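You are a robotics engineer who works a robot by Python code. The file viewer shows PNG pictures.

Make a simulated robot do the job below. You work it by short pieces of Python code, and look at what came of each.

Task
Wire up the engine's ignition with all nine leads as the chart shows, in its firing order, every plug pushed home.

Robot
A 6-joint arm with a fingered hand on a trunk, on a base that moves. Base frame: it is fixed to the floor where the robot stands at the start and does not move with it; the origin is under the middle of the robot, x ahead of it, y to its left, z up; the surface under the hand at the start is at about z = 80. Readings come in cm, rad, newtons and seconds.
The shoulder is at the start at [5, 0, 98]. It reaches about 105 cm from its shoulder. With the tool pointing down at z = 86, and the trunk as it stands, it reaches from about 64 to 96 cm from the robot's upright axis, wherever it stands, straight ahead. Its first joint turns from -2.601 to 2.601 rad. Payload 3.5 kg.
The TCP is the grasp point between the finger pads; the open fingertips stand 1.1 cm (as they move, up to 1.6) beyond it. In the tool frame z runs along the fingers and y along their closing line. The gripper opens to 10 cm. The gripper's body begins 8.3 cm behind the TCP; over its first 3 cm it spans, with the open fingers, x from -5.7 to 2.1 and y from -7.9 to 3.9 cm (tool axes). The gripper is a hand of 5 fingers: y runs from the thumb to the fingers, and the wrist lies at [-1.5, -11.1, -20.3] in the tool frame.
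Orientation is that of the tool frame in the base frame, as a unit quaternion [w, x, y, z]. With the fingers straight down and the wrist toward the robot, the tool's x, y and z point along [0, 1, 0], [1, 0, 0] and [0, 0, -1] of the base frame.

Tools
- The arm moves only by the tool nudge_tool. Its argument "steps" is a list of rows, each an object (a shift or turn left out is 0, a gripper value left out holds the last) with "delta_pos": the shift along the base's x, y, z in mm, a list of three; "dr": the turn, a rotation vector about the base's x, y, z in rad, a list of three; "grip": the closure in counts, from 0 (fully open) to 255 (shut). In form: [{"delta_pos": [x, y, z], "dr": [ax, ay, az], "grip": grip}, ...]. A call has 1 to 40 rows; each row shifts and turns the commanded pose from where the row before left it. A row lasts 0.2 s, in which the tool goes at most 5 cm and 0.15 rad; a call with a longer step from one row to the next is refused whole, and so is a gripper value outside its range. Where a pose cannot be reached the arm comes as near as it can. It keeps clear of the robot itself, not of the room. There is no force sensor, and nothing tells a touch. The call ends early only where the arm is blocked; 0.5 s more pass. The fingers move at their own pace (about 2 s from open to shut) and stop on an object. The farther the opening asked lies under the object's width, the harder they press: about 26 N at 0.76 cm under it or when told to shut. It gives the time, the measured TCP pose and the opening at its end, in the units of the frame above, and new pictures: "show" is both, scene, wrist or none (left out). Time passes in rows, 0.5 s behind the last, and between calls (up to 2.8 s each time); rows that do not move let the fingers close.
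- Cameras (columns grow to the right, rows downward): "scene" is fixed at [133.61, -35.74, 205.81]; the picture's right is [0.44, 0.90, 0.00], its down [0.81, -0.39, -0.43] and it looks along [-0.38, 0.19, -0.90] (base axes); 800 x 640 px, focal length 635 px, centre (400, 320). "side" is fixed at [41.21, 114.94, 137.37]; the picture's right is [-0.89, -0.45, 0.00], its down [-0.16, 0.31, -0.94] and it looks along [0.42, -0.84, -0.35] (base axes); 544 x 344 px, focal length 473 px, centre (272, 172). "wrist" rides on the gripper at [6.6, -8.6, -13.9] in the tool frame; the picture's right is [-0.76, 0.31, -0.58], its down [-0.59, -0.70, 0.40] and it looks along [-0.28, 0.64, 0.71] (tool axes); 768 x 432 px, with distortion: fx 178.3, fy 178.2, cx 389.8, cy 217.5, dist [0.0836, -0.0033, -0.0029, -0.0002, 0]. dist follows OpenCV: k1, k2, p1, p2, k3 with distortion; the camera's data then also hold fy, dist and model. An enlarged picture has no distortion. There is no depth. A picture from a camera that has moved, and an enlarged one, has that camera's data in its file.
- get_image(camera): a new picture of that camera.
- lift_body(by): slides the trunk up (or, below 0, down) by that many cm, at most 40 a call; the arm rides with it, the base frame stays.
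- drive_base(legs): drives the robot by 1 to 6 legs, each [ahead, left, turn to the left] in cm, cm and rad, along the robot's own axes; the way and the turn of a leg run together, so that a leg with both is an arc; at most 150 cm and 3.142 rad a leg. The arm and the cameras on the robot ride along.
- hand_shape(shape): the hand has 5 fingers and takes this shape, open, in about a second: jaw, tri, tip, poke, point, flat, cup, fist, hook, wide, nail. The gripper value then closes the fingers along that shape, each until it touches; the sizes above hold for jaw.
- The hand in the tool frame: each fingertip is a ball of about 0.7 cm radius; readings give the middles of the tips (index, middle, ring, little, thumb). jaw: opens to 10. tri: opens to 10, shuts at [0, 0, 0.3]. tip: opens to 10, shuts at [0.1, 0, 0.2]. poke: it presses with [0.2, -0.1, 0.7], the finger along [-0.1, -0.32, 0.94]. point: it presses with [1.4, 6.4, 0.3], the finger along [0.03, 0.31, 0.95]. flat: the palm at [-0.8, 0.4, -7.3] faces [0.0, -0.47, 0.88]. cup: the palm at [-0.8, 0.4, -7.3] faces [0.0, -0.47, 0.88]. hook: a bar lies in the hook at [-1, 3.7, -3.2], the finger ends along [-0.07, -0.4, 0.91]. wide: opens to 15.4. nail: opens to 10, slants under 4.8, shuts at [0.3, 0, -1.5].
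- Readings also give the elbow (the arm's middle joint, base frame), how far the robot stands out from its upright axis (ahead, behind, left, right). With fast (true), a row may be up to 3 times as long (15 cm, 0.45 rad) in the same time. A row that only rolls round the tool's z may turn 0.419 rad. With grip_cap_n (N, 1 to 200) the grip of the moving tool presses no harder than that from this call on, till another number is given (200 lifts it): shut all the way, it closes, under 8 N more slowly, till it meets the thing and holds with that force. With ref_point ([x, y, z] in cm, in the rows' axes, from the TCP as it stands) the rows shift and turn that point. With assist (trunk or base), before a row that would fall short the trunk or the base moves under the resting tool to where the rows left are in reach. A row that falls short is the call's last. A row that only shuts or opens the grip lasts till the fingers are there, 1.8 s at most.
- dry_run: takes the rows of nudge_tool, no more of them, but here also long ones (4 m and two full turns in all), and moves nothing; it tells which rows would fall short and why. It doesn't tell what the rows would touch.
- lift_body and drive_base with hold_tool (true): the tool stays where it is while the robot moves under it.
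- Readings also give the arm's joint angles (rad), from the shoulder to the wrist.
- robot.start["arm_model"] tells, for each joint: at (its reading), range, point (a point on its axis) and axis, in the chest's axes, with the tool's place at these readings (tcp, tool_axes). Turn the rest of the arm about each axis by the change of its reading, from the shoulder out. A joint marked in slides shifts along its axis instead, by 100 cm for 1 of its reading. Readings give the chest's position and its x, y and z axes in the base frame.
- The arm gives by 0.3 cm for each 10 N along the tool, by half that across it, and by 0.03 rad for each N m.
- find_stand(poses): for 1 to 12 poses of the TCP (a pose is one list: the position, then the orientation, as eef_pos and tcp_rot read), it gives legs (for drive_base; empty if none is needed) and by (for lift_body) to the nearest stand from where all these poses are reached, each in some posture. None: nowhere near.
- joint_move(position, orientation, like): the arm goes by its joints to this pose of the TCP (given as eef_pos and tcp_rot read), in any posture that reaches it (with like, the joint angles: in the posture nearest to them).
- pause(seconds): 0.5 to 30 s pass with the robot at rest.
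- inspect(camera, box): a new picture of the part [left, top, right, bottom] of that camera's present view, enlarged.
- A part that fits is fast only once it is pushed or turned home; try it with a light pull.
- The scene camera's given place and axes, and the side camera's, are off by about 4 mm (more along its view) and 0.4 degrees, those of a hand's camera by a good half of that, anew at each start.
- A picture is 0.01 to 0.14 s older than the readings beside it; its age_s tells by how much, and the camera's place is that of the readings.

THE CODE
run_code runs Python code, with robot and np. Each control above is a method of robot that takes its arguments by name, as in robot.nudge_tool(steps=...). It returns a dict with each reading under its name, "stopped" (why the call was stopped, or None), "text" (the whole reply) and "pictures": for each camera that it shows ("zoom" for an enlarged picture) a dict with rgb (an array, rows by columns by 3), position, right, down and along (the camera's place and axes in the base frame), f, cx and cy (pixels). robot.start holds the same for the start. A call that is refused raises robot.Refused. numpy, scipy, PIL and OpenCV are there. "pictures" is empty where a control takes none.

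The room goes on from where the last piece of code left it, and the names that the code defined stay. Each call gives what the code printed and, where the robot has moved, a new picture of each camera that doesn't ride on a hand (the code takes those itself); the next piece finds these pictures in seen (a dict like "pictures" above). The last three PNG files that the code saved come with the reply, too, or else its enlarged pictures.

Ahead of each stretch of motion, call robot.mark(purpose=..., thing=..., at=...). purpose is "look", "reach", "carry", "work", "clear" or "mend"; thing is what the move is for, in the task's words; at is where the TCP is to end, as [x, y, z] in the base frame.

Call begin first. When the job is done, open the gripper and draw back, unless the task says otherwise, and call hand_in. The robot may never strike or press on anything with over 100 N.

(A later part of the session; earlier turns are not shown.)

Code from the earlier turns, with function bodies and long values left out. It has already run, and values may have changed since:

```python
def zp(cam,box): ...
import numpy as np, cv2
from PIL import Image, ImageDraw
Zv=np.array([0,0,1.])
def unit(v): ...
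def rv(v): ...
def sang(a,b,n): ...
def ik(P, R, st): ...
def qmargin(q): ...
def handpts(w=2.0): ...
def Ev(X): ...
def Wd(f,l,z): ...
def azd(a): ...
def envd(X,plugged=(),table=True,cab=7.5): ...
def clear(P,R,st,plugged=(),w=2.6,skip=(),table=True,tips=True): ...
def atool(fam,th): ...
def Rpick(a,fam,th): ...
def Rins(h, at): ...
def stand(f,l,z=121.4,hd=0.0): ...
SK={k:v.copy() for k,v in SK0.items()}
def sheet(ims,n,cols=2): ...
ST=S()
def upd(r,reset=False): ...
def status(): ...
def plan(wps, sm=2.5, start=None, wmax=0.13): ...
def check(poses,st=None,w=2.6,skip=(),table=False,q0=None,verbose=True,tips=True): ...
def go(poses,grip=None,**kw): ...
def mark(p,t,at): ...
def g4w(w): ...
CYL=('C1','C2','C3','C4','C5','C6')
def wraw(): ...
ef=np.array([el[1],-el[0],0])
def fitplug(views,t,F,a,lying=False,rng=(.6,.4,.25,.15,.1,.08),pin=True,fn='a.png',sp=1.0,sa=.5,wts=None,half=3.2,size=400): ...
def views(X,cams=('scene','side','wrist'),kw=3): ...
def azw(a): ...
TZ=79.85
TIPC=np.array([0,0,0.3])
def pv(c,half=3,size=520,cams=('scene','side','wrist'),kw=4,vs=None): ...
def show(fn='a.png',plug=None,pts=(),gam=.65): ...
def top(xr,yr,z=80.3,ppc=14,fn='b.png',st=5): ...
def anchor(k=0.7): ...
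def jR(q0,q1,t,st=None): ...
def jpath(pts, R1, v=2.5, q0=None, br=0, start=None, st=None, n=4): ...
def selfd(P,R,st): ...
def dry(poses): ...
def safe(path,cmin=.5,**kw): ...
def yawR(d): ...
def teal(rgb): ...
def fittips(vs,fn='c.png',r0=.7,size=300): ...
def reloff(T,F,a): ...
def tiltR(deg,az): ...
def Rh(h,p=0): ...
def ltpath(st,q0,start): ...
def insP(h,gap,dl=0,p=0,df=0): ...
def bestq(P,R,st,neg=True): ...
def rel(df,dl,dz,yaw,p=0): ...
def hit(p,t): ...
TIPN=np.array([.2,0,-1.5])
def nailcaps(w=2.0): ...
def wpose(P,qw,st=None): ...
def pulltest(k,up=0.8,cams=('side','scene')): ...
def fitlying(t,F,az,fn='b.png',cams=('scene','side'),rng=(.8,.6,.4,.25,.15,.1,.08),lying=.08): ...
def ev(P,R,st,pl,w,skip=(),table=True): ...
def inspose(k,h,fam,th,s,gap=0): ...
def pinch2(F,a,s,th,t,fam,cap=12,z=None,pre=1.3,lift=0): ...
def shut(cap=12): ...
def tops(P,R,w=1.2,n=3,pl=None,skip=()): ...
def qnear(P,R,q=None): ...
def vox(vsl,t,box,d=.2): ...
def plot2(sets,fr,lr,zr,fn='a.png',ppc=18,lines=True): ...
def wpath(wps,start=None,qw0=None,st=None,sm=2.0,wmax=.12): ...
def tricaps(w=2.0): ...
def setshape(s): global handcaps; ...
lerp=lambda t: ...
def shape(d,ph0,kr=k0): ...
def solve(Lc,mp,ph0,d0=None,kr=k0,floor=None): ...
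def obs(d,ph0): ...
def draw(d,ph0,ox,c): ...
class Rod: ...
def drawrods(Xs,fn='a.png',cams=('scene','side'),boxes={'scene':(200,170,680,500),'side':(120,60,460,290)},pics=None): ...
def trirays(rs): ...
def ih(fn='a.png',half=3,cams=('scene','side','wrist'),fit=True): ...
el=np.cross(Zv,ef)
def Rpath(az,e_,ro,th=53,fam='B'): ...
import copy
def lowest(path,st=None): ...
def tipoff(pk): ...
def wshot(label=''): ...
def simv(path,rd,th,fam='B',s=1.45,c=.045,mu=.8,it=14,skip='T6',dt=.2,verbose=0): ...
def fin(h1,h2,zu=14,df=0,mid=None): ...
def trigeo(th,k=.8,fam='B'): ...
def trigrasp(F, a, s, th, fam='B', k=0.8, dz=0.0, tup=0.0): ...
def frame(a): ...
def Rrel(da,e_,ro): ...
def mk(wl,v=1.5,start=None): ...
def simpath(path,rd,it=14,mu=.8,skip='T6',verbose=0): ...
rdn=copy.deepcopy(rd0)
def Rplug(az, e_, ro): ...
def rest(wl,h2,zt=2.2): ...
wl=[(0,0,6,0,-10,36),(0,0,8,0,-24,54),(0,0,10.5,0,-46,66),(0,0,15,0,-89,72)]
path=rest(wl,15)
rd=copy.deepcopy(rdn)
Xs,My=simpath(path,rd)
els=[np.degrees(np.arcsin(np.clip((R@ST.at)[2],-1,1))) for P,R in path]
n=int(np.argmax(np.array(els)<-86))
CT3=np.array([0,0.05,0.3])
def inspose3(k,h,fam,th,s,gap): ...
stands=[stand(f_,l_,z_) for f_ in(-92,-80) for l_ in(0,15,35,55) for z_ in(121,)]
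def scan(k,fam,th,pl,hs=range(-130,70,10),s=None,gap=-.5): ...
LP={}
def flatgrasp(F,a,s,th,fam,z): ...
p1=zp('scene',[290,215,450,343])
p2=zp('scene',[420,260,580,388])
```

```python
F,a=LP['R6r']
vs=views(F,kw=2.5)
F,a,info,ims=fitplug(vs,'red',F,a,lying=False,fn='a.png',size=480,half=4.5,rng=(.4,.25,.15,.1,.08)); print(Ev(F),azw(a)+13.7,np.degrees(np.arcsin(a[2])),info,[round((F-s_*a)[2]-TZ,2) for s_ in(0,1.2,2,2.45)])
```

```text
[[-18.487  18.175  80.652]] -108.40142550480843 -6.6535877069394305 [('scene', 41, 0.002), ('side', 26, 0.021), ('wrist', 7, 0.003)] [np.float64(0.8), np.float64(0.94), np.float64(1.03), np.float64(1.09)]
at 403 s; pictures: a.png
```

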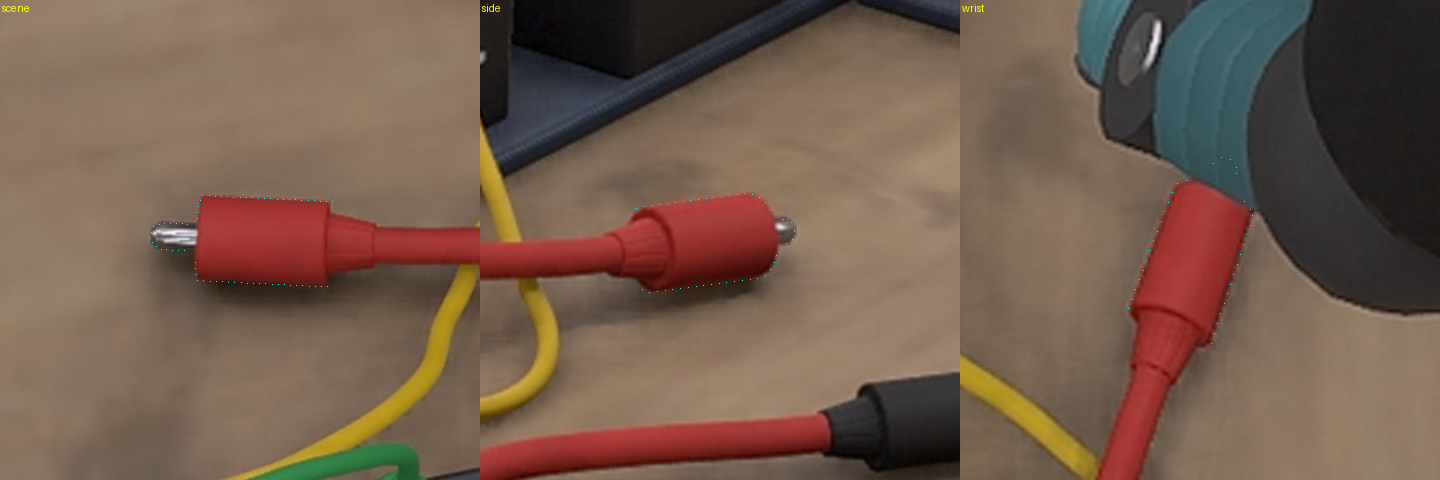

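```python
Fr,ar=F.copy(),a.copy()
mark('mend','pick the red plug up again with the nail pinch',Fr-1.45*ar)
r=robot.hand_shape(shape='nail'); upd(r); setshape('nail'); print(TIPN)
def nailgrasp(F,a,s,th,fam,dz=0.):
    R=Rpick(a,fam,th); return F-unit(a)*s-R@TIPN+Zv*dz,R
Pg,Rg=nailgrasp(Fr,ar,1.45,44,'B'); print(ev(Pg,Rg,ST.st,ST.plugged,2.3),tops(Pg,Rg,2.3))
Ph=Pg+Zv*2.6
path=plan([(Ph+Zv*2.5,Rg,2.0),(Ph,Rg,1.0)],sm=1.5)
if safe(path,.3,w=3,table=True):
    go(path,grip=g4w(2.4)); anchor(); print(ST.tips)
    vs=views(Fr,kw=2.5); F,a,info,ims=fitplug(vs,'red',Fr,ar,lying=False,fn=None,size=380,rng=(.4,.25,.15,.1,.08)); print(Ev(F),azw(a)+13.7,np.degrees(np.arcsin(a[2])),info)
    c_=ST.P+ST.R@TIPN; vs=views(c_-Zv,kw=3.5); pv(c_-Zv*.8,3.6,vs=vs,size=500); show('a.png',(F,a,'red'),pts=[ST.Pc+ST.Rc@ST.tips[j] for j in(0,4)])
```

```text
[ 0.2  0.  -1.5]
([[0.21, -0.96, -1.15, 0.79]], [0.55, 0.55], 6.2, (0.19, 'table', 'idx')) [('table', 0.19, 'idx'), ('boxes', 0.52, 'idx'), ('sMC', 1.44, 'idx')]
rows 20 clear (0.96, 'boxes', 'idx', 19) qmargin (np.float64(0.374), 0, array([-0.16,  1.41,  0.  ,  0.14, -0.88, -1.41,  2.63])) jump 0.12 qend [-0.1   1.25  0.    0.21 -0.95 -1.17  0.76]
   self 6.09
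t 408.0 P [85.17 -3.18 82.57] E [-18.508  18.442  82.57 ] err [-0.155 -0.049  0.221] rerr [-0.002 -0.003 -0.005] w 2.38 stopped None
   q [-0.105  1.251  0.     0.204 -0.946 -1.173  0.768] stand [-92.36   12.081 121.08 ] -0.035 idx [ 0.31  1.87 -1.4 ] thb [ 0.13 -2.04 -1.5 ]
anchor: cam-tcp [-0.015 -0.001 -0.08 ] Pc [85.211 -3.166 82.476]
[[ 0.31  1.87 -1.4 ]
 [-0.85 -1.25 -3.2 ]
 [-2.42 -1.67 -4.04]
 [-3.31 -1.66 -4.89]
 [ 0.13 -2.04 -1.5 ]]
[[-18.442  18.144  80.618]] -106.18714446309629 -7.716305840217392 [('scene', 7, 0.031), ('side', 26, 0.019), ('wrist', 29, 0.015)]
at 408 s; pictures: scene, side, a.png
```

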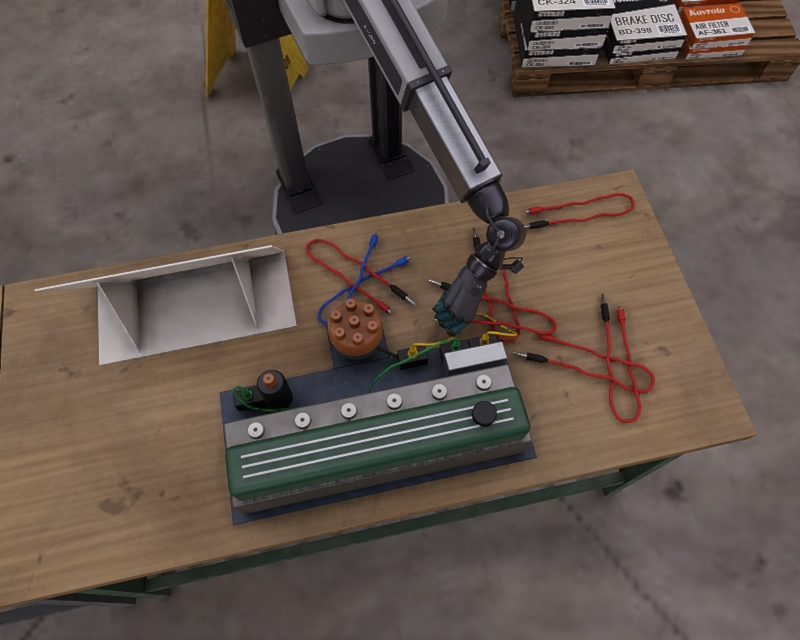

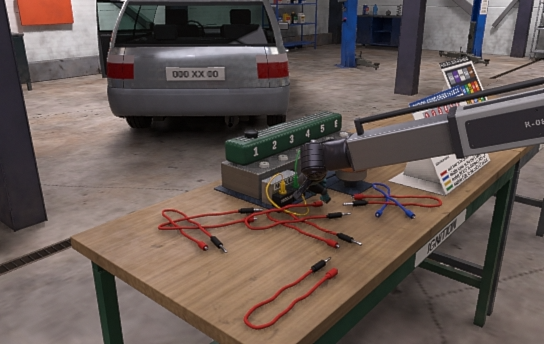

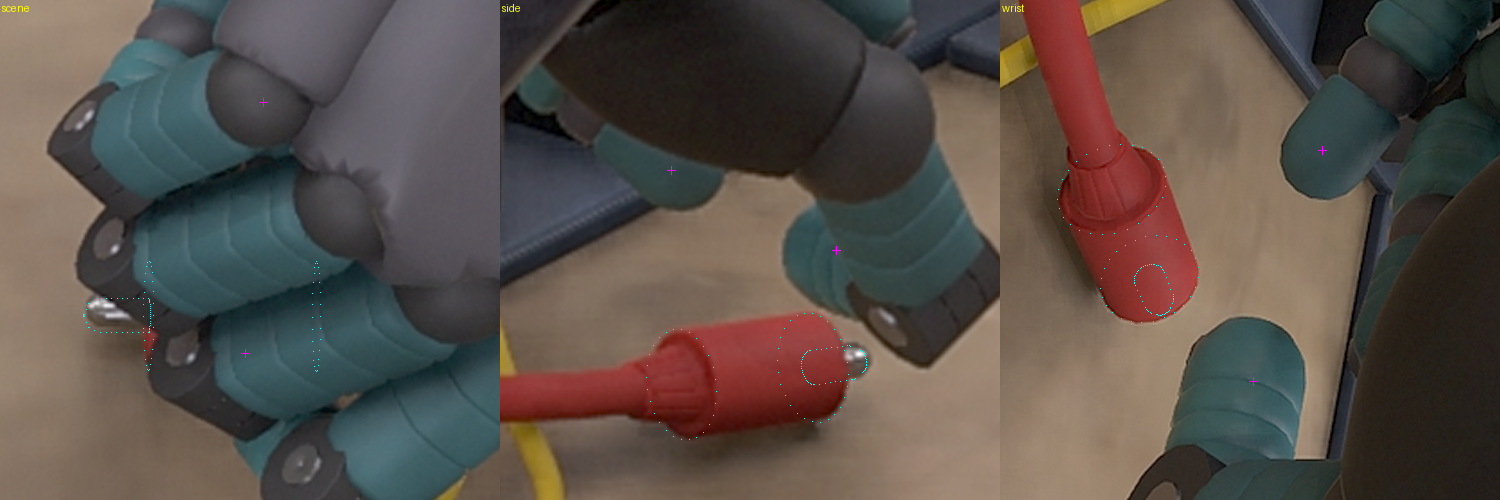

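```python
Fr=(Fr+F)/2; ar=unit(ar+a)
Pg,Rg=nailgrasp(Fr,ar,1.45,44,'B',dz=.06); m_=(ST.tips[0]+ST.tips[4])/2-TIPN; Pg=Pg-Rg@m_*.7
path=plan([(Pg+Zv*1.0,Rg,1.0),(Pg,Rg,.5)],sm=1.5); check(path,w=2.4,table=True)
w_=wraw(); WC=np.stack([w_['right'],w_['down'],w_['along']],1).T@(ST.P+ST.R@np.array([.4,0,-1.7])-w_['position'])
if dry(path):
    go(path); ST.shots=[]; wshot('open'); n_=unit(np.cross(Zv,ar))
    vs=views(Fr-ar*1.2,('side','wrist'),kw=3.5); A1=pv(Fr-ar*1.2,3,vs=vs,size=375)
    shut(14); wshot('shut'); print(ST.tips)
    vs=views(Fr-ar*1.2,('side','wrist'),kw=3.5); ST.pv=A1+pv(Fr-ar*1.2,3,vs=vs,size=375); show('b.png',(Fr,ar,'red'),pts=[Fr-ar*1.45-1.95*n_,Fr-ar*1.45+1.95*n_])
```

```text
rows 6 clear (0.28, 'table', 'idx', 5) qmargin (np.float64(0.55), 5, array([-0.1 ,  1.21,  0.  ,  0.21, -0.95, -1.12,  0.78])) jump 0.02 qend [-0.1   1.21  0.    0.21 -0.95 -1.12  0.78]
t 409.4 P [85.5  -3.09 79.87] E [-18.208  18.607  79.87 ] err [0.102 0.072 0.038] rerr [-0.002 -0.002  0.003] w 2.42 stopped None
   q [-0.099  1.215  0.     0.213 -0.955 -1.122  0.782] stand [-92.409  12.069 121.09 ] -0.035 idx [ 0.31  1.87 -1.4 ] thb [ 0.13 -2.04 -1.5 ]
t 411.4 P [85.54 -3.13 79.84] E [-18.16   18.578  79.84 ] err [0.142 0.032 0.008] rerr [ 0.001 -0.003  0.002] w 1.02 stopped None
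   q [-0.101  1.215  0.     0.213 -0.955 -1.122  0.782] stand [-92.399  12.071 121.09 ] -0.035 idx [ 0.34  1.11 -1.6 ] thb [ 0.17 -1.39 -1.48]
[[ 0.34  1.11 -1.6 ]
 [-0.82 -1.51 -4.4 ]
 [-2.26 -1.96 -4.94]
 [-3.1  -1.89 -5.91]
 [ 0.17 -1.39 -1.48]]
at 411 s; pictures: scene, side, a.png, b.png
```

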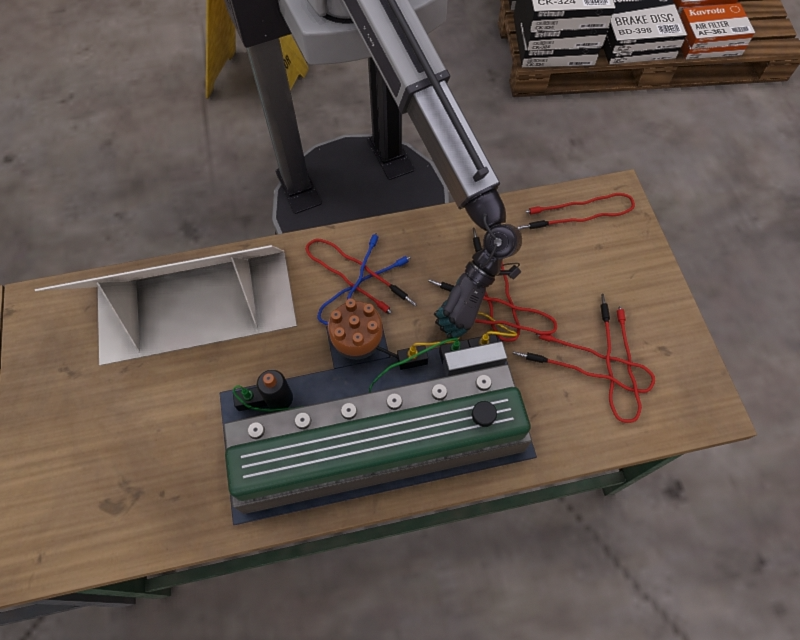

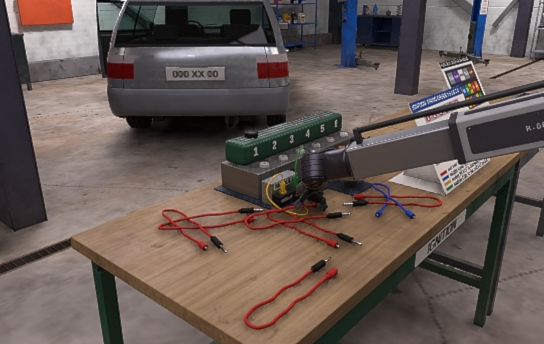

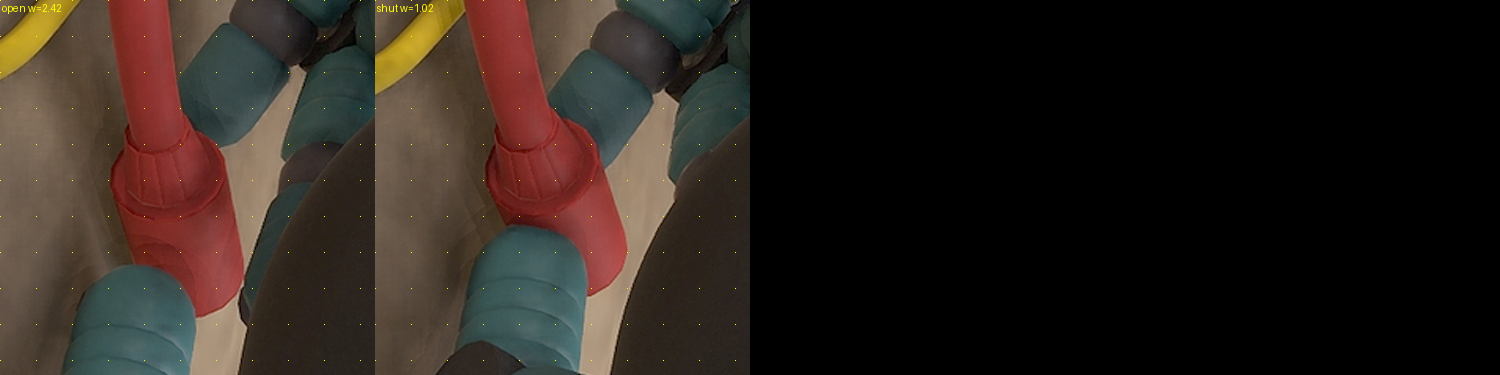

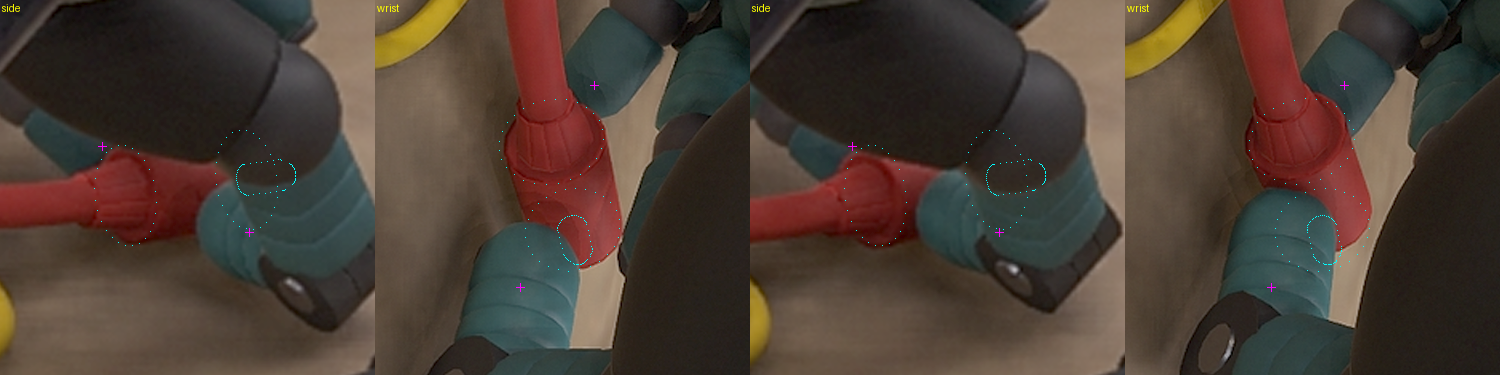

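```python
ST.t='red'; Pg,Rg=ST.Pc.copy(),ST.Rc.copy(); az0=azw(ar)+13.7
ST.at=Rg.T@ar; ST.Ft=Rg.T@(Fr-Pg); ST.inn=Rg.T@unit(np.cross(ar,Zv)); ST.u=np.array([0,1.,0])
Cg=Pg+Rg@TIPN
def mk2(wl,v=1.5,start=None,tail=()):
    o=[]
    for df,dl_,dz_,da,e_,ro in wl: R=Rplug(az0+da,e_,ro); o.append((Cg+df*ef+dl_*el+dz_*Zv-R@TIPN,R,v))
    return plan(o+list(tail),start=start,sm=1.5)
wl=[(-.5,0,2.2,-2,-3,14),(-1,0,4,-4,-6,34),(-1.5,0,5.8,-5,-13,54),(-2,0,7.8,-3,-26,72),(-2.5,0,10.5,2,-48,84),(-3,0,15,10,-89,82)]
full=mk2(wl); print(lowest(full),safe(full,.2,w=1.4,table=True,tips=False))
rd0=Rod('red',gapw=4.5,leg=19.5); rd0.settle(Fr,ar,unit(np.cross(ar,Zv)),ST.plugged,it=60,mu=0,end=(Wd(-27.5,19.6,80.65),azd(-125)))
Xs,My=simpath(full,copy.deepcopy(rd0)); print(My.round())
```

```text
rows 21 clear (0.55, 'table', 'thb', 0) qmargin (np.float64(0.411), 20, array([-0.13,  1.33,  0.  ,  0.08, -1.04, -1.07,  2.57])) jump 0.15 qend [-0.13  1.33  0.    0.08 -1.04 -1.07  2.57]
   self 6.26
(np.float64(3.1), 'boom') True
[-130. -132. -127. -122. -115. -112. -113. -113. -126. -158. -170. -157. -117.  -83.  -55.  -62.  -49.  -46.  -44.  -30.  -16.]
at 411 s; pictures: scene, side
```

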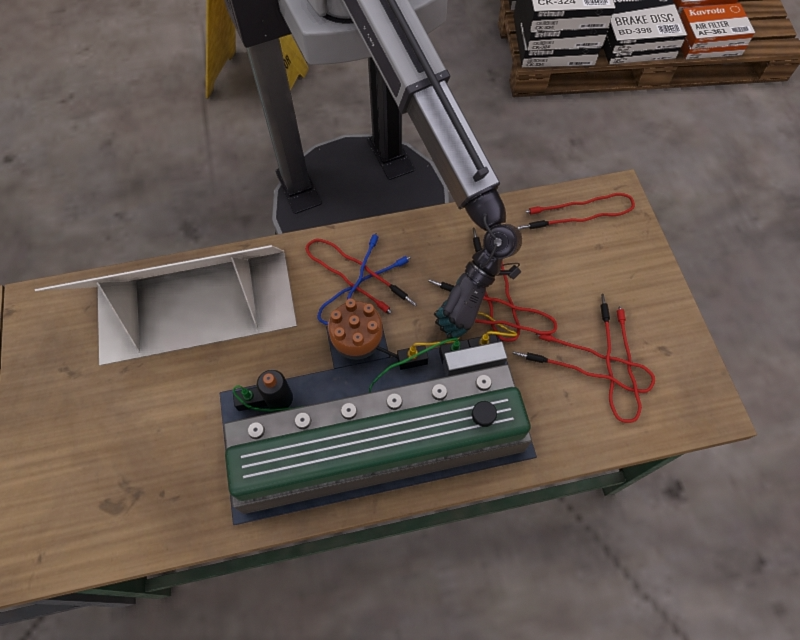

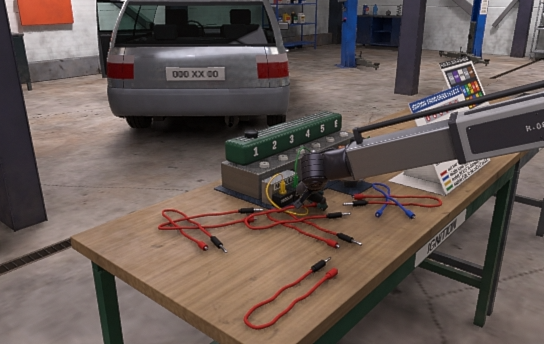

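```python
mark('carry','red plug to tower 6',SK['T6']+Zv*3.5)
go(full[:4]); wshot('row 4')
go(full[4:11]); wshot('row 11'); print(ST.tips[[0,1,4]])
```

```text
t 412.6 P [85.16 -3.29 82.89] E [-18.492  18.333  82.89 ] err [ 0.247 -0.071 -0.119] rerr [ 0.001 -0.     0.009] w 0.97 stopped None
   q [-0.169  1.155  0.     0.195 -1.346 -1.213  1.237] stand [-92.373  12.088 121.08 ] -0.035 idx [ 0.4   1.23 -1.54] thb [ 0.38 -1.29 -1.47]
t 414.6 P [84.32 -3.06 87.59] E [-19.363  18.36   87.59 ] err [ 0.069  0.014 -0.124] rerr [-0.     0.     0.001] w 0.98 stopped None
   q [-0.218  1.082  0.     0.213 -1.691 -1.557  2.147] stand [-92.375  12.098 121.08 ] -0.035 idx [ 0.4   1.23 -1.54] thb [ 0.22 -1.42 -1.44]
[[ 0.4   1.23 -1.54]
 [-0.82 -1.58 -4.87]
 [ 0.22 -1.42 -1.44]]
at 415 s; pictures: scene, side, a.png
```

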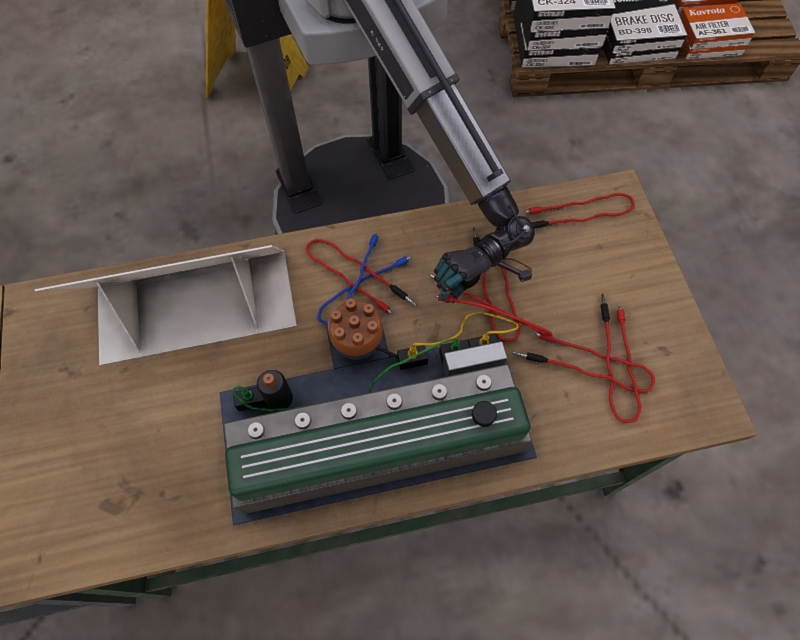

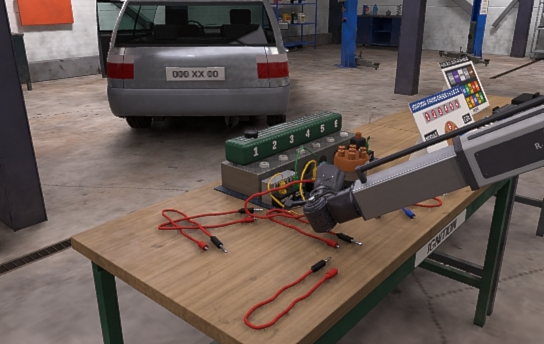

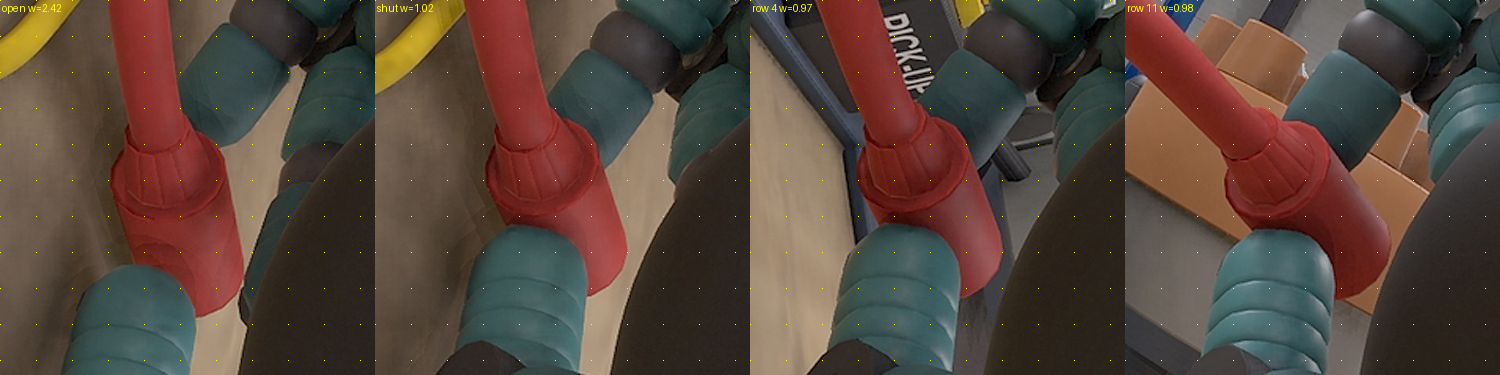

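```python
wshot('+3s'); c_=ST.Ft-1.45*ST.at; at2=rv(np.array([0,np.radians(-14),0]))@ST.at; ST.at0=ST.at.copy(); ST.at=at2; ST.Ft=c_+1.45*at2
F,a=ih('b.png')
```

```text
fit [('scene', 26, 0.018), ('wrist', 18, 0.019)] Ft [-1.087 -0.167 -0.675] was [-1.006 -0.06  -0.692] theta 20.9 ay 0.1
at 420 s; pictures: a.png, b.png
```

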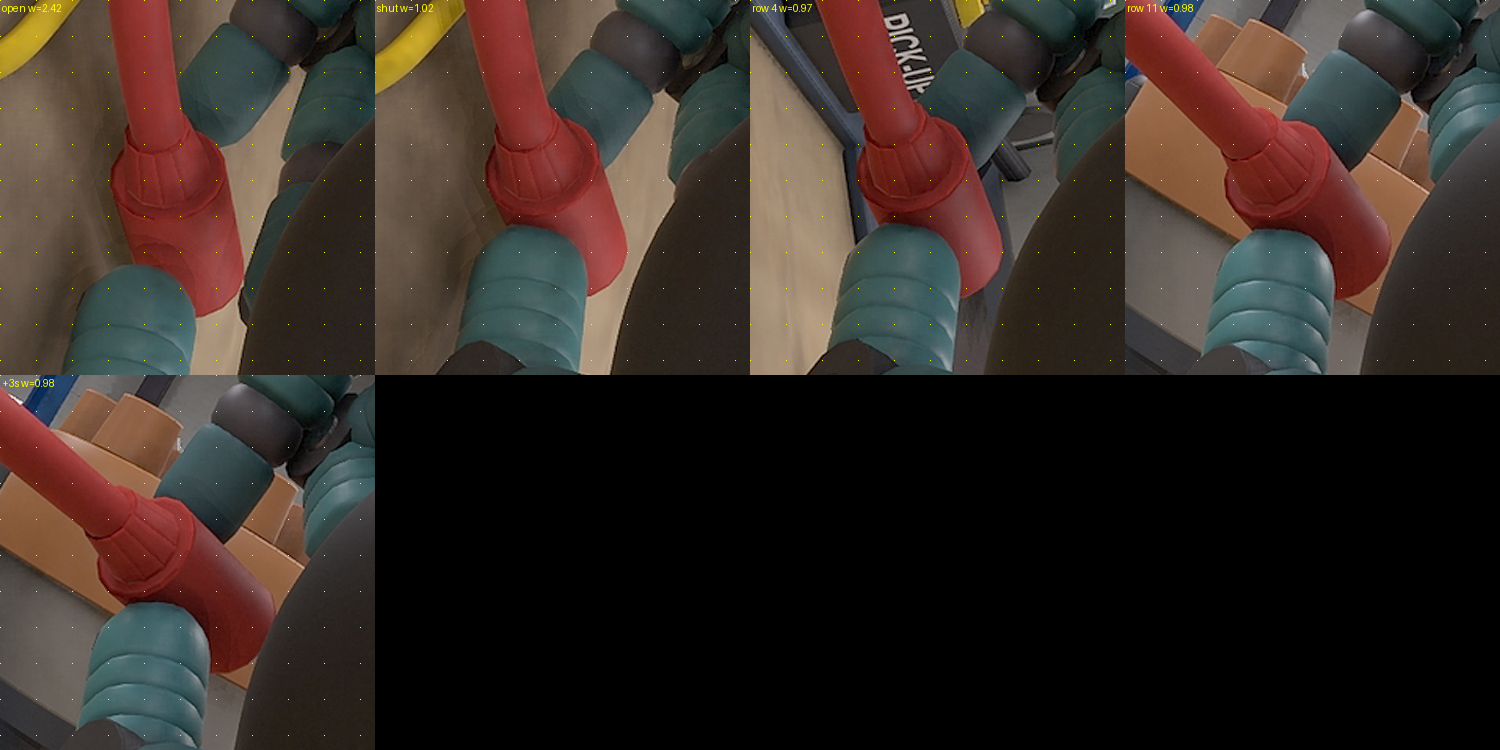

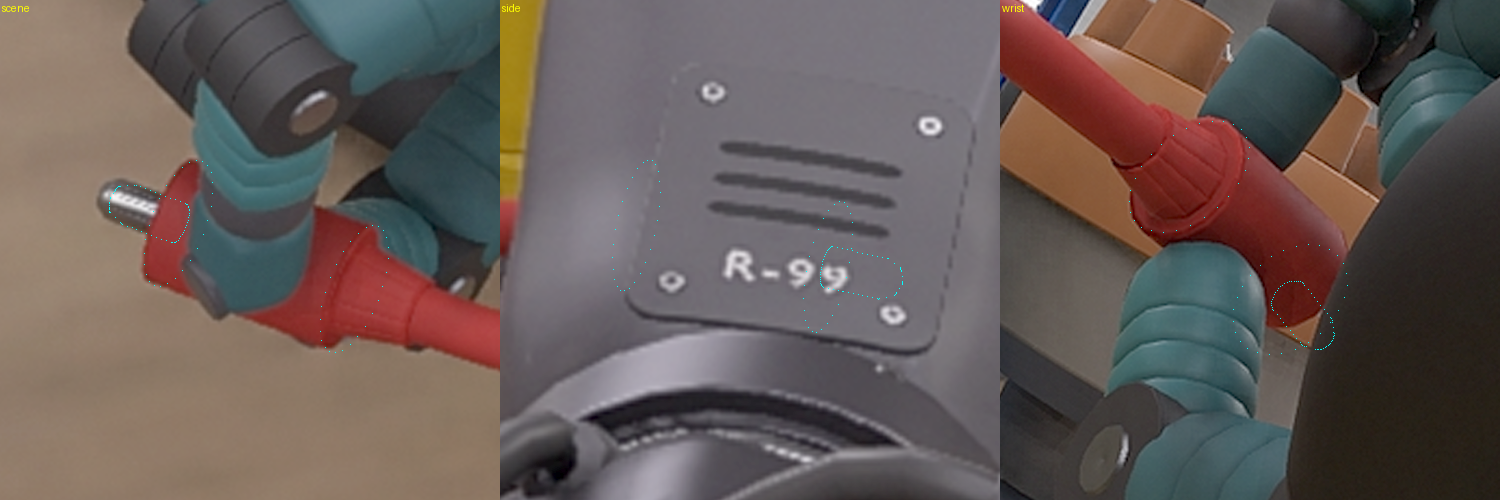

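```python
lib18='''
def _sdf(s,X,pl):
    D=envd(X,pl,True); ks=[k for k in D if k!='s'+s.skip]; d=np.min([D[k] for k in ks],0)
    H=getattr(s,'hand',None)
    if H is not None: d=np.minimum(d,(np.linalg.norm(X[:,None]-H[0][None],axis=2)-H[1][None]).min(1))
    return d
Rod.sdf=_sdf
def handobs(P,R,w=1.2):
    hp,hr,hn=handpts(w); c=TIPN if ST.shape=='nail' else TIPC; m=np.linalg.norm(hp-c,axis=1)>(3.2 if ST.shape=='nail' else 2.6)
    if ST.shape=='nail': m&=hn!='mid'
    return P+hp[m]@R.T,hr[m]
def simh(path,rd,th,fam='B',s=1.45,c=.05,mu=.8,it=12,skip='T6',dt=.2,verbose=0,hand=True,C=None):
    log=[]; C=C if C is not None else (TIPN if ST.shape=='nail' else TIPC)
    for i,(P,R) in enumerate(path):
        rd.hand=handobs(P,R) if hand else None
        at=atool(fam,th); rd.settle(P+R@(C+s*at),R@at,R@ST.inn,ST.plugged,skip,it=it,mu=mu); My=(R.T@rd.M)[1]*(1 if fam=='B' else -1); th+=c*My*dt
        e_=np.degrees(np.arcsin(np.clip((R@at)[2],-1,1))); log.append((round(My),round(th),round(e_)))
        if verbose and (i%verbose==0 or i==len(path)-1): print(i,Ev(P)[0].round(1),'My',round(My),'th',round(th,1),'el',round(e_),*rd.info()[:8])
    return th,log
'''
open('lib18.py','w').write(lib18); exec(lib18)
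for zc in(93.0,95.5,100):
    rd=Rod('red',gapw=4.5,leg=19.5); Fq=Wd(-25,22,zc); rd.settle(Fq,-Zv,el,(),it=200,mu=0); o=[]
    for tl in(0,3,6,10,15):
        a_=rv(el*np.radians(tl))@-Zv; rd.settle(Fq,a_,el,(),it=60,mu=.8); o.append(round(rd.M@el))
    print(zc,o,rd.info()[:8])
```

```text
93.0 [-1, 172, 299, 396, 455] ('free plug F', [-23.5, 24.7, 82.4], 'az', -155, 'el', -48, 'top', [-8.2, 28.9, 102.9])
95.5 [-3, 178, 318, 424, 491] ('free plug F', [-23.3, 26.6, 82.5], 'az', -162, 'el', -52, 'top', [-8.1, 29.4, 103.8])
100 [-1, 200, 353, 469, 539] ('free plug F', [-19.1, 26.0, 83.6], 'az', -152, 'el', -65, 'top', [-15.6, 25.5, 107.6])
at 420 s; pictures: none, as the robot has not moved
```

```python
ST.at=atool('B',19); ST.Ft=TIPN+1.45*ST.at
a_=ST.Rc@ST.at; u_=ST.Rc@ST.u; azn=azw(a_)+13.7; print('now az',azn,'el',np.degrees(np.arcsin(a_[2])),'ro',np.degrees(sang(unit(np.cross(Zv,a_)),u_,a_)))
az0=-113
path=mk2([(-1.3,0,5.5,0,-8,45),(-.8,0,3,0,-3,20),(-.5,0,1.2,0,-4,0),(-.5,0,.35,0,-5,0)])
print(lowest(path))
if safe(path,.2,w=1.4,table=True,tips=False):
    mark('mend','lay the red lead back on the bench',path[-1][0])
    go(path); wshot('down')
    r=robot.nudge_tool(steps=[{'grip':g4w(2.3)},{}]); upd(r); status()
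```

```text
now az -134.7741985225491 el -14.264409147967813 ro 61.490886608357144
(np.float64(3.3), 'boom')
rows 13 clear (0.69, 'table', 'thb', 12) qmargin (np.float64(0.408), 3, array([-0.17,  1.07,  0.  ,  0.15, -1.72, -1.15,  2.02])) jump 0.18 qend [-0.02  1.24  0.    0.17 -0.69 -0.92  0.88]
   self 6.37
t 426.3 P [85.05 -2.72 79.9 ] E [-18.733  18.862  79.9  ] err [-0.075 -0.135  0.044] rerr [-0.004 -0.002  0.002] w 0.9 stopped None
   q [-0.021  1.241  0.     0.169 -0.696 -0.918  0.885] stand [-92.368  12.069 121.08 ] -0.035 idx [ 0.25  1.21 -1.41] thb [ 0.34 -1.27 -1.44]
t 428.0 P [85.06 -2.73 79.92] E [-18.72   18.854  79.92 ] err [-0.065 -0.145  0.064] rerr [-0.004 -0.002  0.002] w 2.29 stopped None
   q [-0.021  1.241  0.     0.169 -0.698 -0.918  0.887] stand [-92.368  12.069 121.08 ] -0.035 idx [ 0.23  1.9  -1.38] thb [ 0.24 -2.02 -1.5 ]
at 428 s; pictures: scene, side, a.png
```

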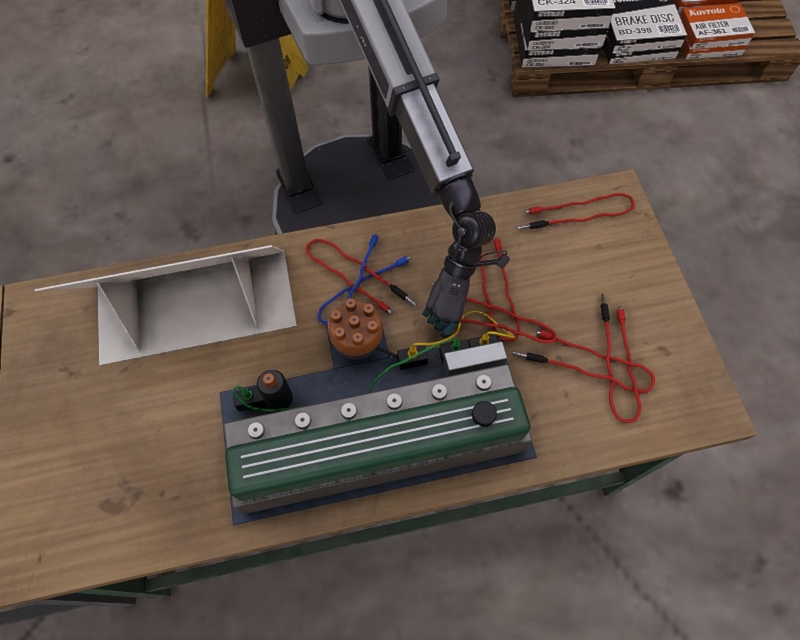

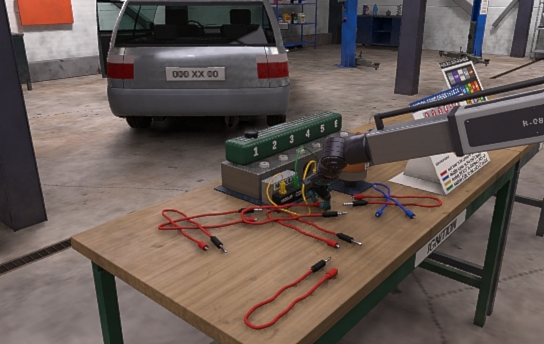

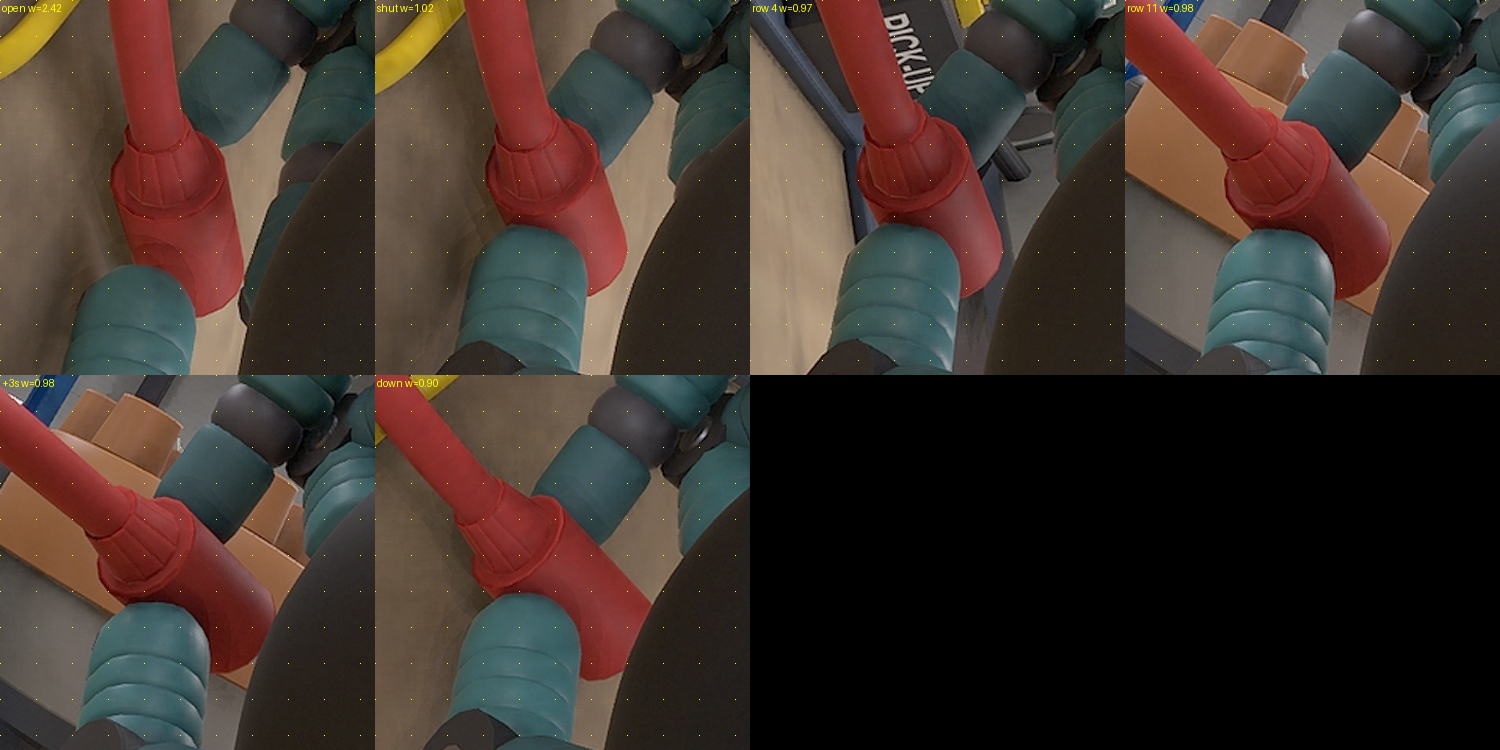

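```python
setshape('tri')
for th in(4,8,12):
    print(th,[(o[0],o[1],o[2],o[3],o[4]) for o in scan('T4','B',th,ST.plugged,hs=range(-10,45,5))])
setshape('nail')
vs=views(Fr,('side','wrist','scene'),kw=2.5); a0_=azd(-113)*.995-Zv*.1
F,a,info,ims=fitplug(vs,'red',ST.Pc+ST.Rc@ST.Ft-Zv*.2,a0_,lying=False,fn='a.png',size=480,rng=(.6,.4,.25,.15,.1,.08)); print(Ev(F),azw(a)+13.7,np.degrees(np.arcsin(a[2])),info)
```

```text
4 [(-10, 0.01, 'dist', 'rng', [-92.0, -0.0]), (-5, 0.15, 'dist', 'rng', [-92.0, -0.0]), (0, 0.19, 'sT1', 'thb', [-92.0, -0.0]), (5, 0.19, 'sT1', 'thb', [-92.0, -0.0]), (10, 0.19, 'sT1', 'thb', [-92.0, -0.0]), (15, 0.21, 'sT1', 'thb', [-92.0, -0.0]), (20, 0.27, 'sT1', 'thb', [-92.0, -0.0]), (25, 0.39, 'sT1', 'thb', [-92.0, -0.0]), (30, 0.54, 'sT1', 'thb', [-92.0, -0.0]), (35, 0.72, 'sT1', 'thb', [-92.0, -0.0]), (40, 0.42, 'chart', 'fln', [-92.0, -0.0])]
8 [(-10, 0.29, 'sT1', 'thb', [-92.0, -0.0]), (-5, 0.29, 'sT1', 'thb', [-92.0, -0.0]), (0, 0.29, 'sT1', 'thb', [-92.0, -0.0]), (5, 0.29, 'sT1', 'thb', [-92.0, -0.0]), (10, 0.29, 'sT1', 'thb', [-92.0, -0.0]), (15, 0.31, 'sT1', 'thb', [-92.0, -0.0]), (20, 0.37, 'sT1', 'thb', [-92.0, -0.0]), (25, 0.47, 'sT1', 'thb', [-92.0, -0.0]), (30, 0.61, 'sT1', 'thb', [-92.0, -0.0]), (35, 0.75, 'sT1', 'thb', [-92.0, -0.0]), (40, 0.43, 'chart', 'fln', [-92.0, -0.0])]
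12 [(-10, 0.4, 'sT1', 'thb', [-92.0, -0.0]), (-5, 0.39, 'sT1', 'thb', [-92.0, -0.0]), (0, 0.39, 'sT1', 'thb', [-92.0, -0.0]), (5, 0.39, 'sT1', 'thb', [-92.0, -0.0]), (10, 0.39, 'sT1', 'thb', [-92.0, -0.0]), (15, 0.41, 'sT1', 'thb', [-92.0, -0.0]), (20, 0.46, 'sT1', 'thb', [-92.0, -0.0]), (25, 0.56, 'sT1', 'thb', [-92.0, -0.0]), (30, 0.69, 'sT1', 'thb', [-92.0, -0.0]), (35, 0.78, 'sT1', 'thb', [-92.0, -0.0]), (40, 0.54, 'chart', 'fln', [-92.0, -0.0])]
[[-19.104  18.07   80.571]] -113.34789257005971 -8.35931106878648 [('side', 13, 0.003), ('wrist', 19, 0.0)]
at 428 s; pictures: a.png
```

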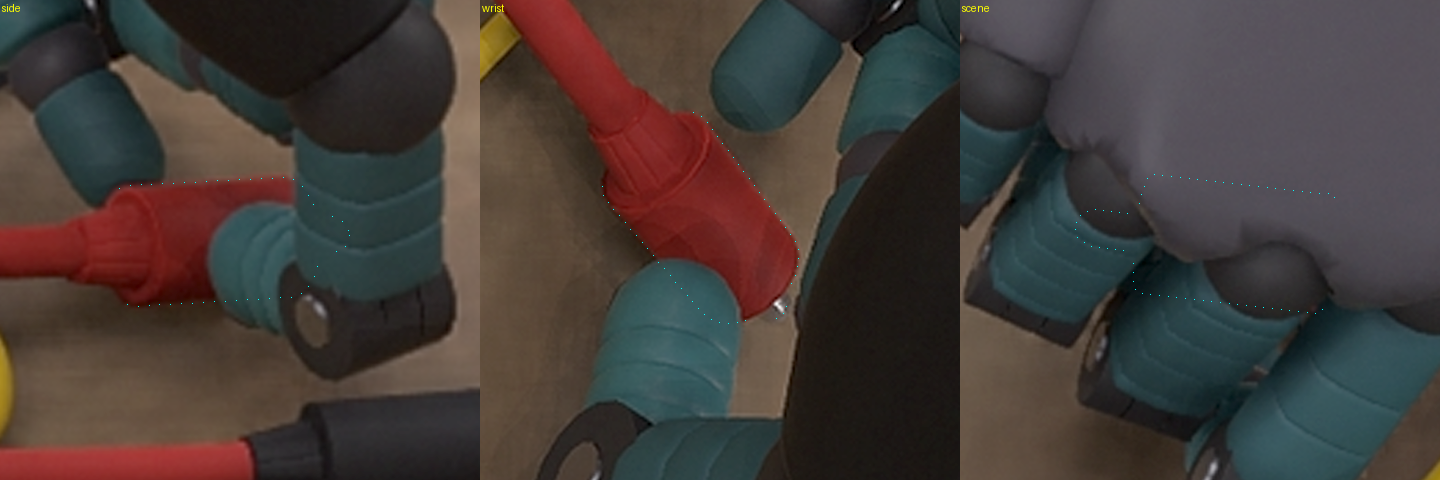

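```python
Fr,ar=F.copy(),a.copy(); Fr[2]=TZ+.8; ar=unit(ar*[1,1,0])*np.cos(.125)-Zv*np.sin(.125)
def flatgrasp(F,a,s,th,fam,dz=0.):
    R=Rpick(a,fam,th); return F-unit(a)*s-R@CT3+Zv*dz,R
Pg,Rg=flatgrasp(Fr,ar,1.3,7,'B'); Ph=Pg+Zv*2.5
mark('mend','grip the red plug level with three fingers',Pg)
path=plan([(ST.Pc+Zv*2.2,None,1.2),(Ph+Zv*.6,Rg,1.2)],sm=1.5)
if safe(path,.2,w=2.4,table=True):
    go(path); r=robot.hand_shape(shape='tri'); upd(r); setshape('tri')
    r=robot.nudge_tool(steps=[{'grip':g4w(2.3)}],grip_cap_n=200); upd(r); go([(Ph,Rg)])
    anchor(); vs=views(Fr,kw=2.5)
    F,a,info,ims=fitplug(vs,'red',Fr,ar,lying=False,fn=None,size=380,rng=(.5,.4,.25,.15,.1,.08)); print(Ev(F),azw(a)+13.7,np.degrees(np.arcsin(a[2])),info, ST.tips[[0,1,4]])
    vs=views(ST.P-Zv,kw=3.5); pv(ST.P-Zv*1.2,3.2,vs=vs,size=500); show('a.png',(F,a,'red'),pts=[ST.Pc+ST.Rc@ST.tips[j] for j in(0,1,4)])
```

```text
rows 6 clear (0.96, 'table', 'thb', 0) qmargin (np.float64(0.579), 0, array([-0.02,  1.24,  0.  ,  0.17, -0.69, -0.92,  0.88])) jump 0.08 qend [ 0.04  1.29  0.    0.13 -0.47 -0.79  0.82]
   self 6.26
t 429.7 P [85.14 -2.25 84.28] E [-18.755  19.34   84.28 ] err [-0.101  0.094  0.068] rerr [-0.     0.003  0.005] w 2.28 stopped None
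   q [ 0.042  1.295  0.     0.129 -0.469 -0.787  0.815] stand [-92.375  12.057 121.08 ] -0.035 idx [ 0.23  1.9  -1.38] thb [ 0.24 -2.02 -1.5 ]
t 433.4 P [85.32 -2.22 83.62] E [-18.587  19.411  83.62 ] err [0.079 0.124 0.008] rerr [-0.     0.003  0.005] w 2.36 stopped None
   q [ 0.042  1.286  0.     0.133 -0.475 -0.778  0.82 ] stand [-92.366  12.059 121.08 ] -0.035 idx [0.91 1.81 0.33] thb [-0.01 -1.98  0.25]
anchor: cam-tcp [-0.124 -0.225 -0.115] Pc [85.253 -2.336 83.577]
[[-19.149  18.155  80.655]] -115.3418167320546 -6.105851262093461 [('scene', 2, 0.01), ('side', 24, 0.022), ('wrist', 21, 0.003)] [[ 0.91  1.81  0.33]
 [-0.84  1.92  0.38]
 [-0.01 -1.98  0.25]]
at 433 s; pictures: scene, side, a.png
```

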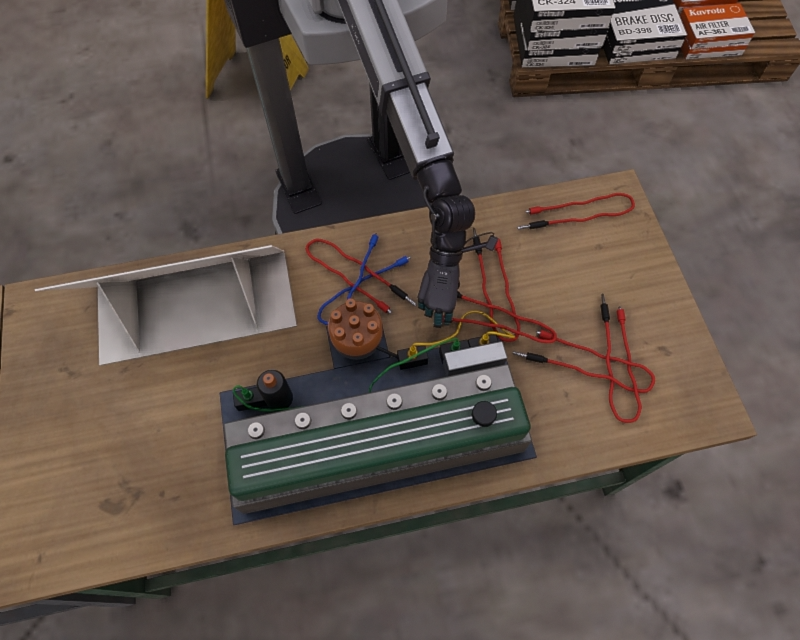

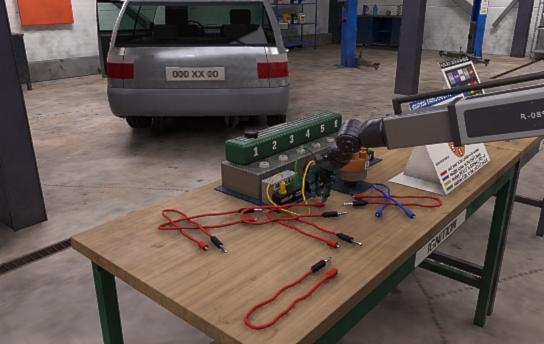

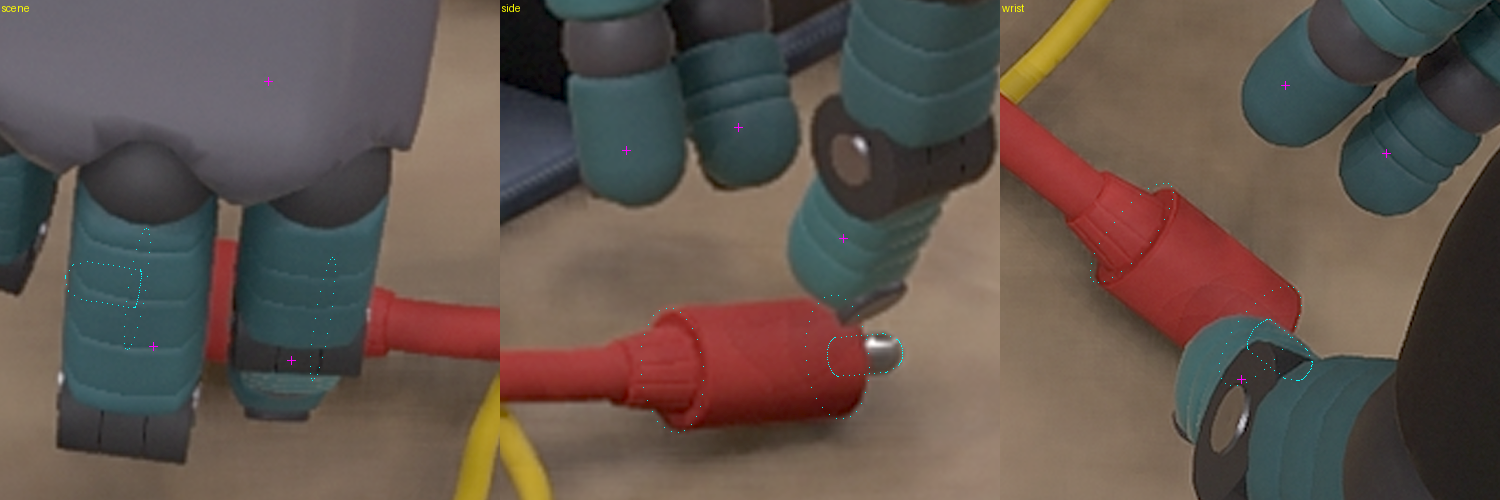

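```python
ST.dl=tipoff({0:[(630,152),(1292,96)],1:[(742,132),(1389,166)],4:[(849,243),(1240,380)]})
Fr,ar=F.copy(),a.copy()
Pg,Rg=flatgrasp(Fr,ar,1.3,6,'B',dz=.0); m_=(ST.tips[0]+ST.tips[1])/4+ST.tips[4]/2-CT3; Pg=Pg-Rg@m_-ST.dl; print(m_)
path=plan([(Pg+Zv*1.0,Rg,1.0),(Pg,Rg,.5)],sm=1.5); check(path,w=2.4,table=True)
w_=wraw(); WC=np.stack([w_['right'],w_['down'],w_['along']],1).T@(ST.P+ST.R@np.array([.2,0,0.1])-w_['position'])
if dry(path):
    go(path); ST.shots=[]; wshot('open'); n_=unit(np.cross(Zv,ar))
    vs=views(Fr-ar*1.2,('side','wrist'),kw=3.5); A1=pv(Fr-ar*1.2,3,vs=vs,size=500); show('b.png',(Fr,ar,'red'),pts=[Fr-ar*1.3-1.93*n_,Fr-ar*2.17+1.88*n_,Fr-ar*.45+1.95*n_])
```

```text
0 [0.05, 0.05] [-0.076 -0.1   -0.062]
1 [0.05, 0.05] [-0.114 -0.02  -0.055]
4 [0.03, 0.03] [-0.018 -0.077 -0.109]
[ 0.013 -0.107  0.003]
rows 5 clear (0.24, 'table', 'thb', 4) qmargin (np.float64(0.586), 4, array([ 0.04,  1.25,  0.  ,  0.14, -0.52, -0.76,  0.9 ])) jump 0.04 qend [ 0.04  1.25  0.    0.14 -0.52 -0.76  0.9 ]
t 434.6 P [85.46 -2.42 81.31] E [-18.404  19.249  81.31 ] err [ 0.061 -0.134  0.14 ] rerr [ 0.001  0.    -0.002] w 2.36 stopped None
   q [ 0.037  1.251  0.     0.143 -0.518 -0.768  0.901] stand [-92.395  12.052 121.09 ] -0.035 idx [0.91 1.81 0.33] thb [-0.01 -1.98  0.25]
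at 435 s; pictures: scene, side, a.png, b.png
```

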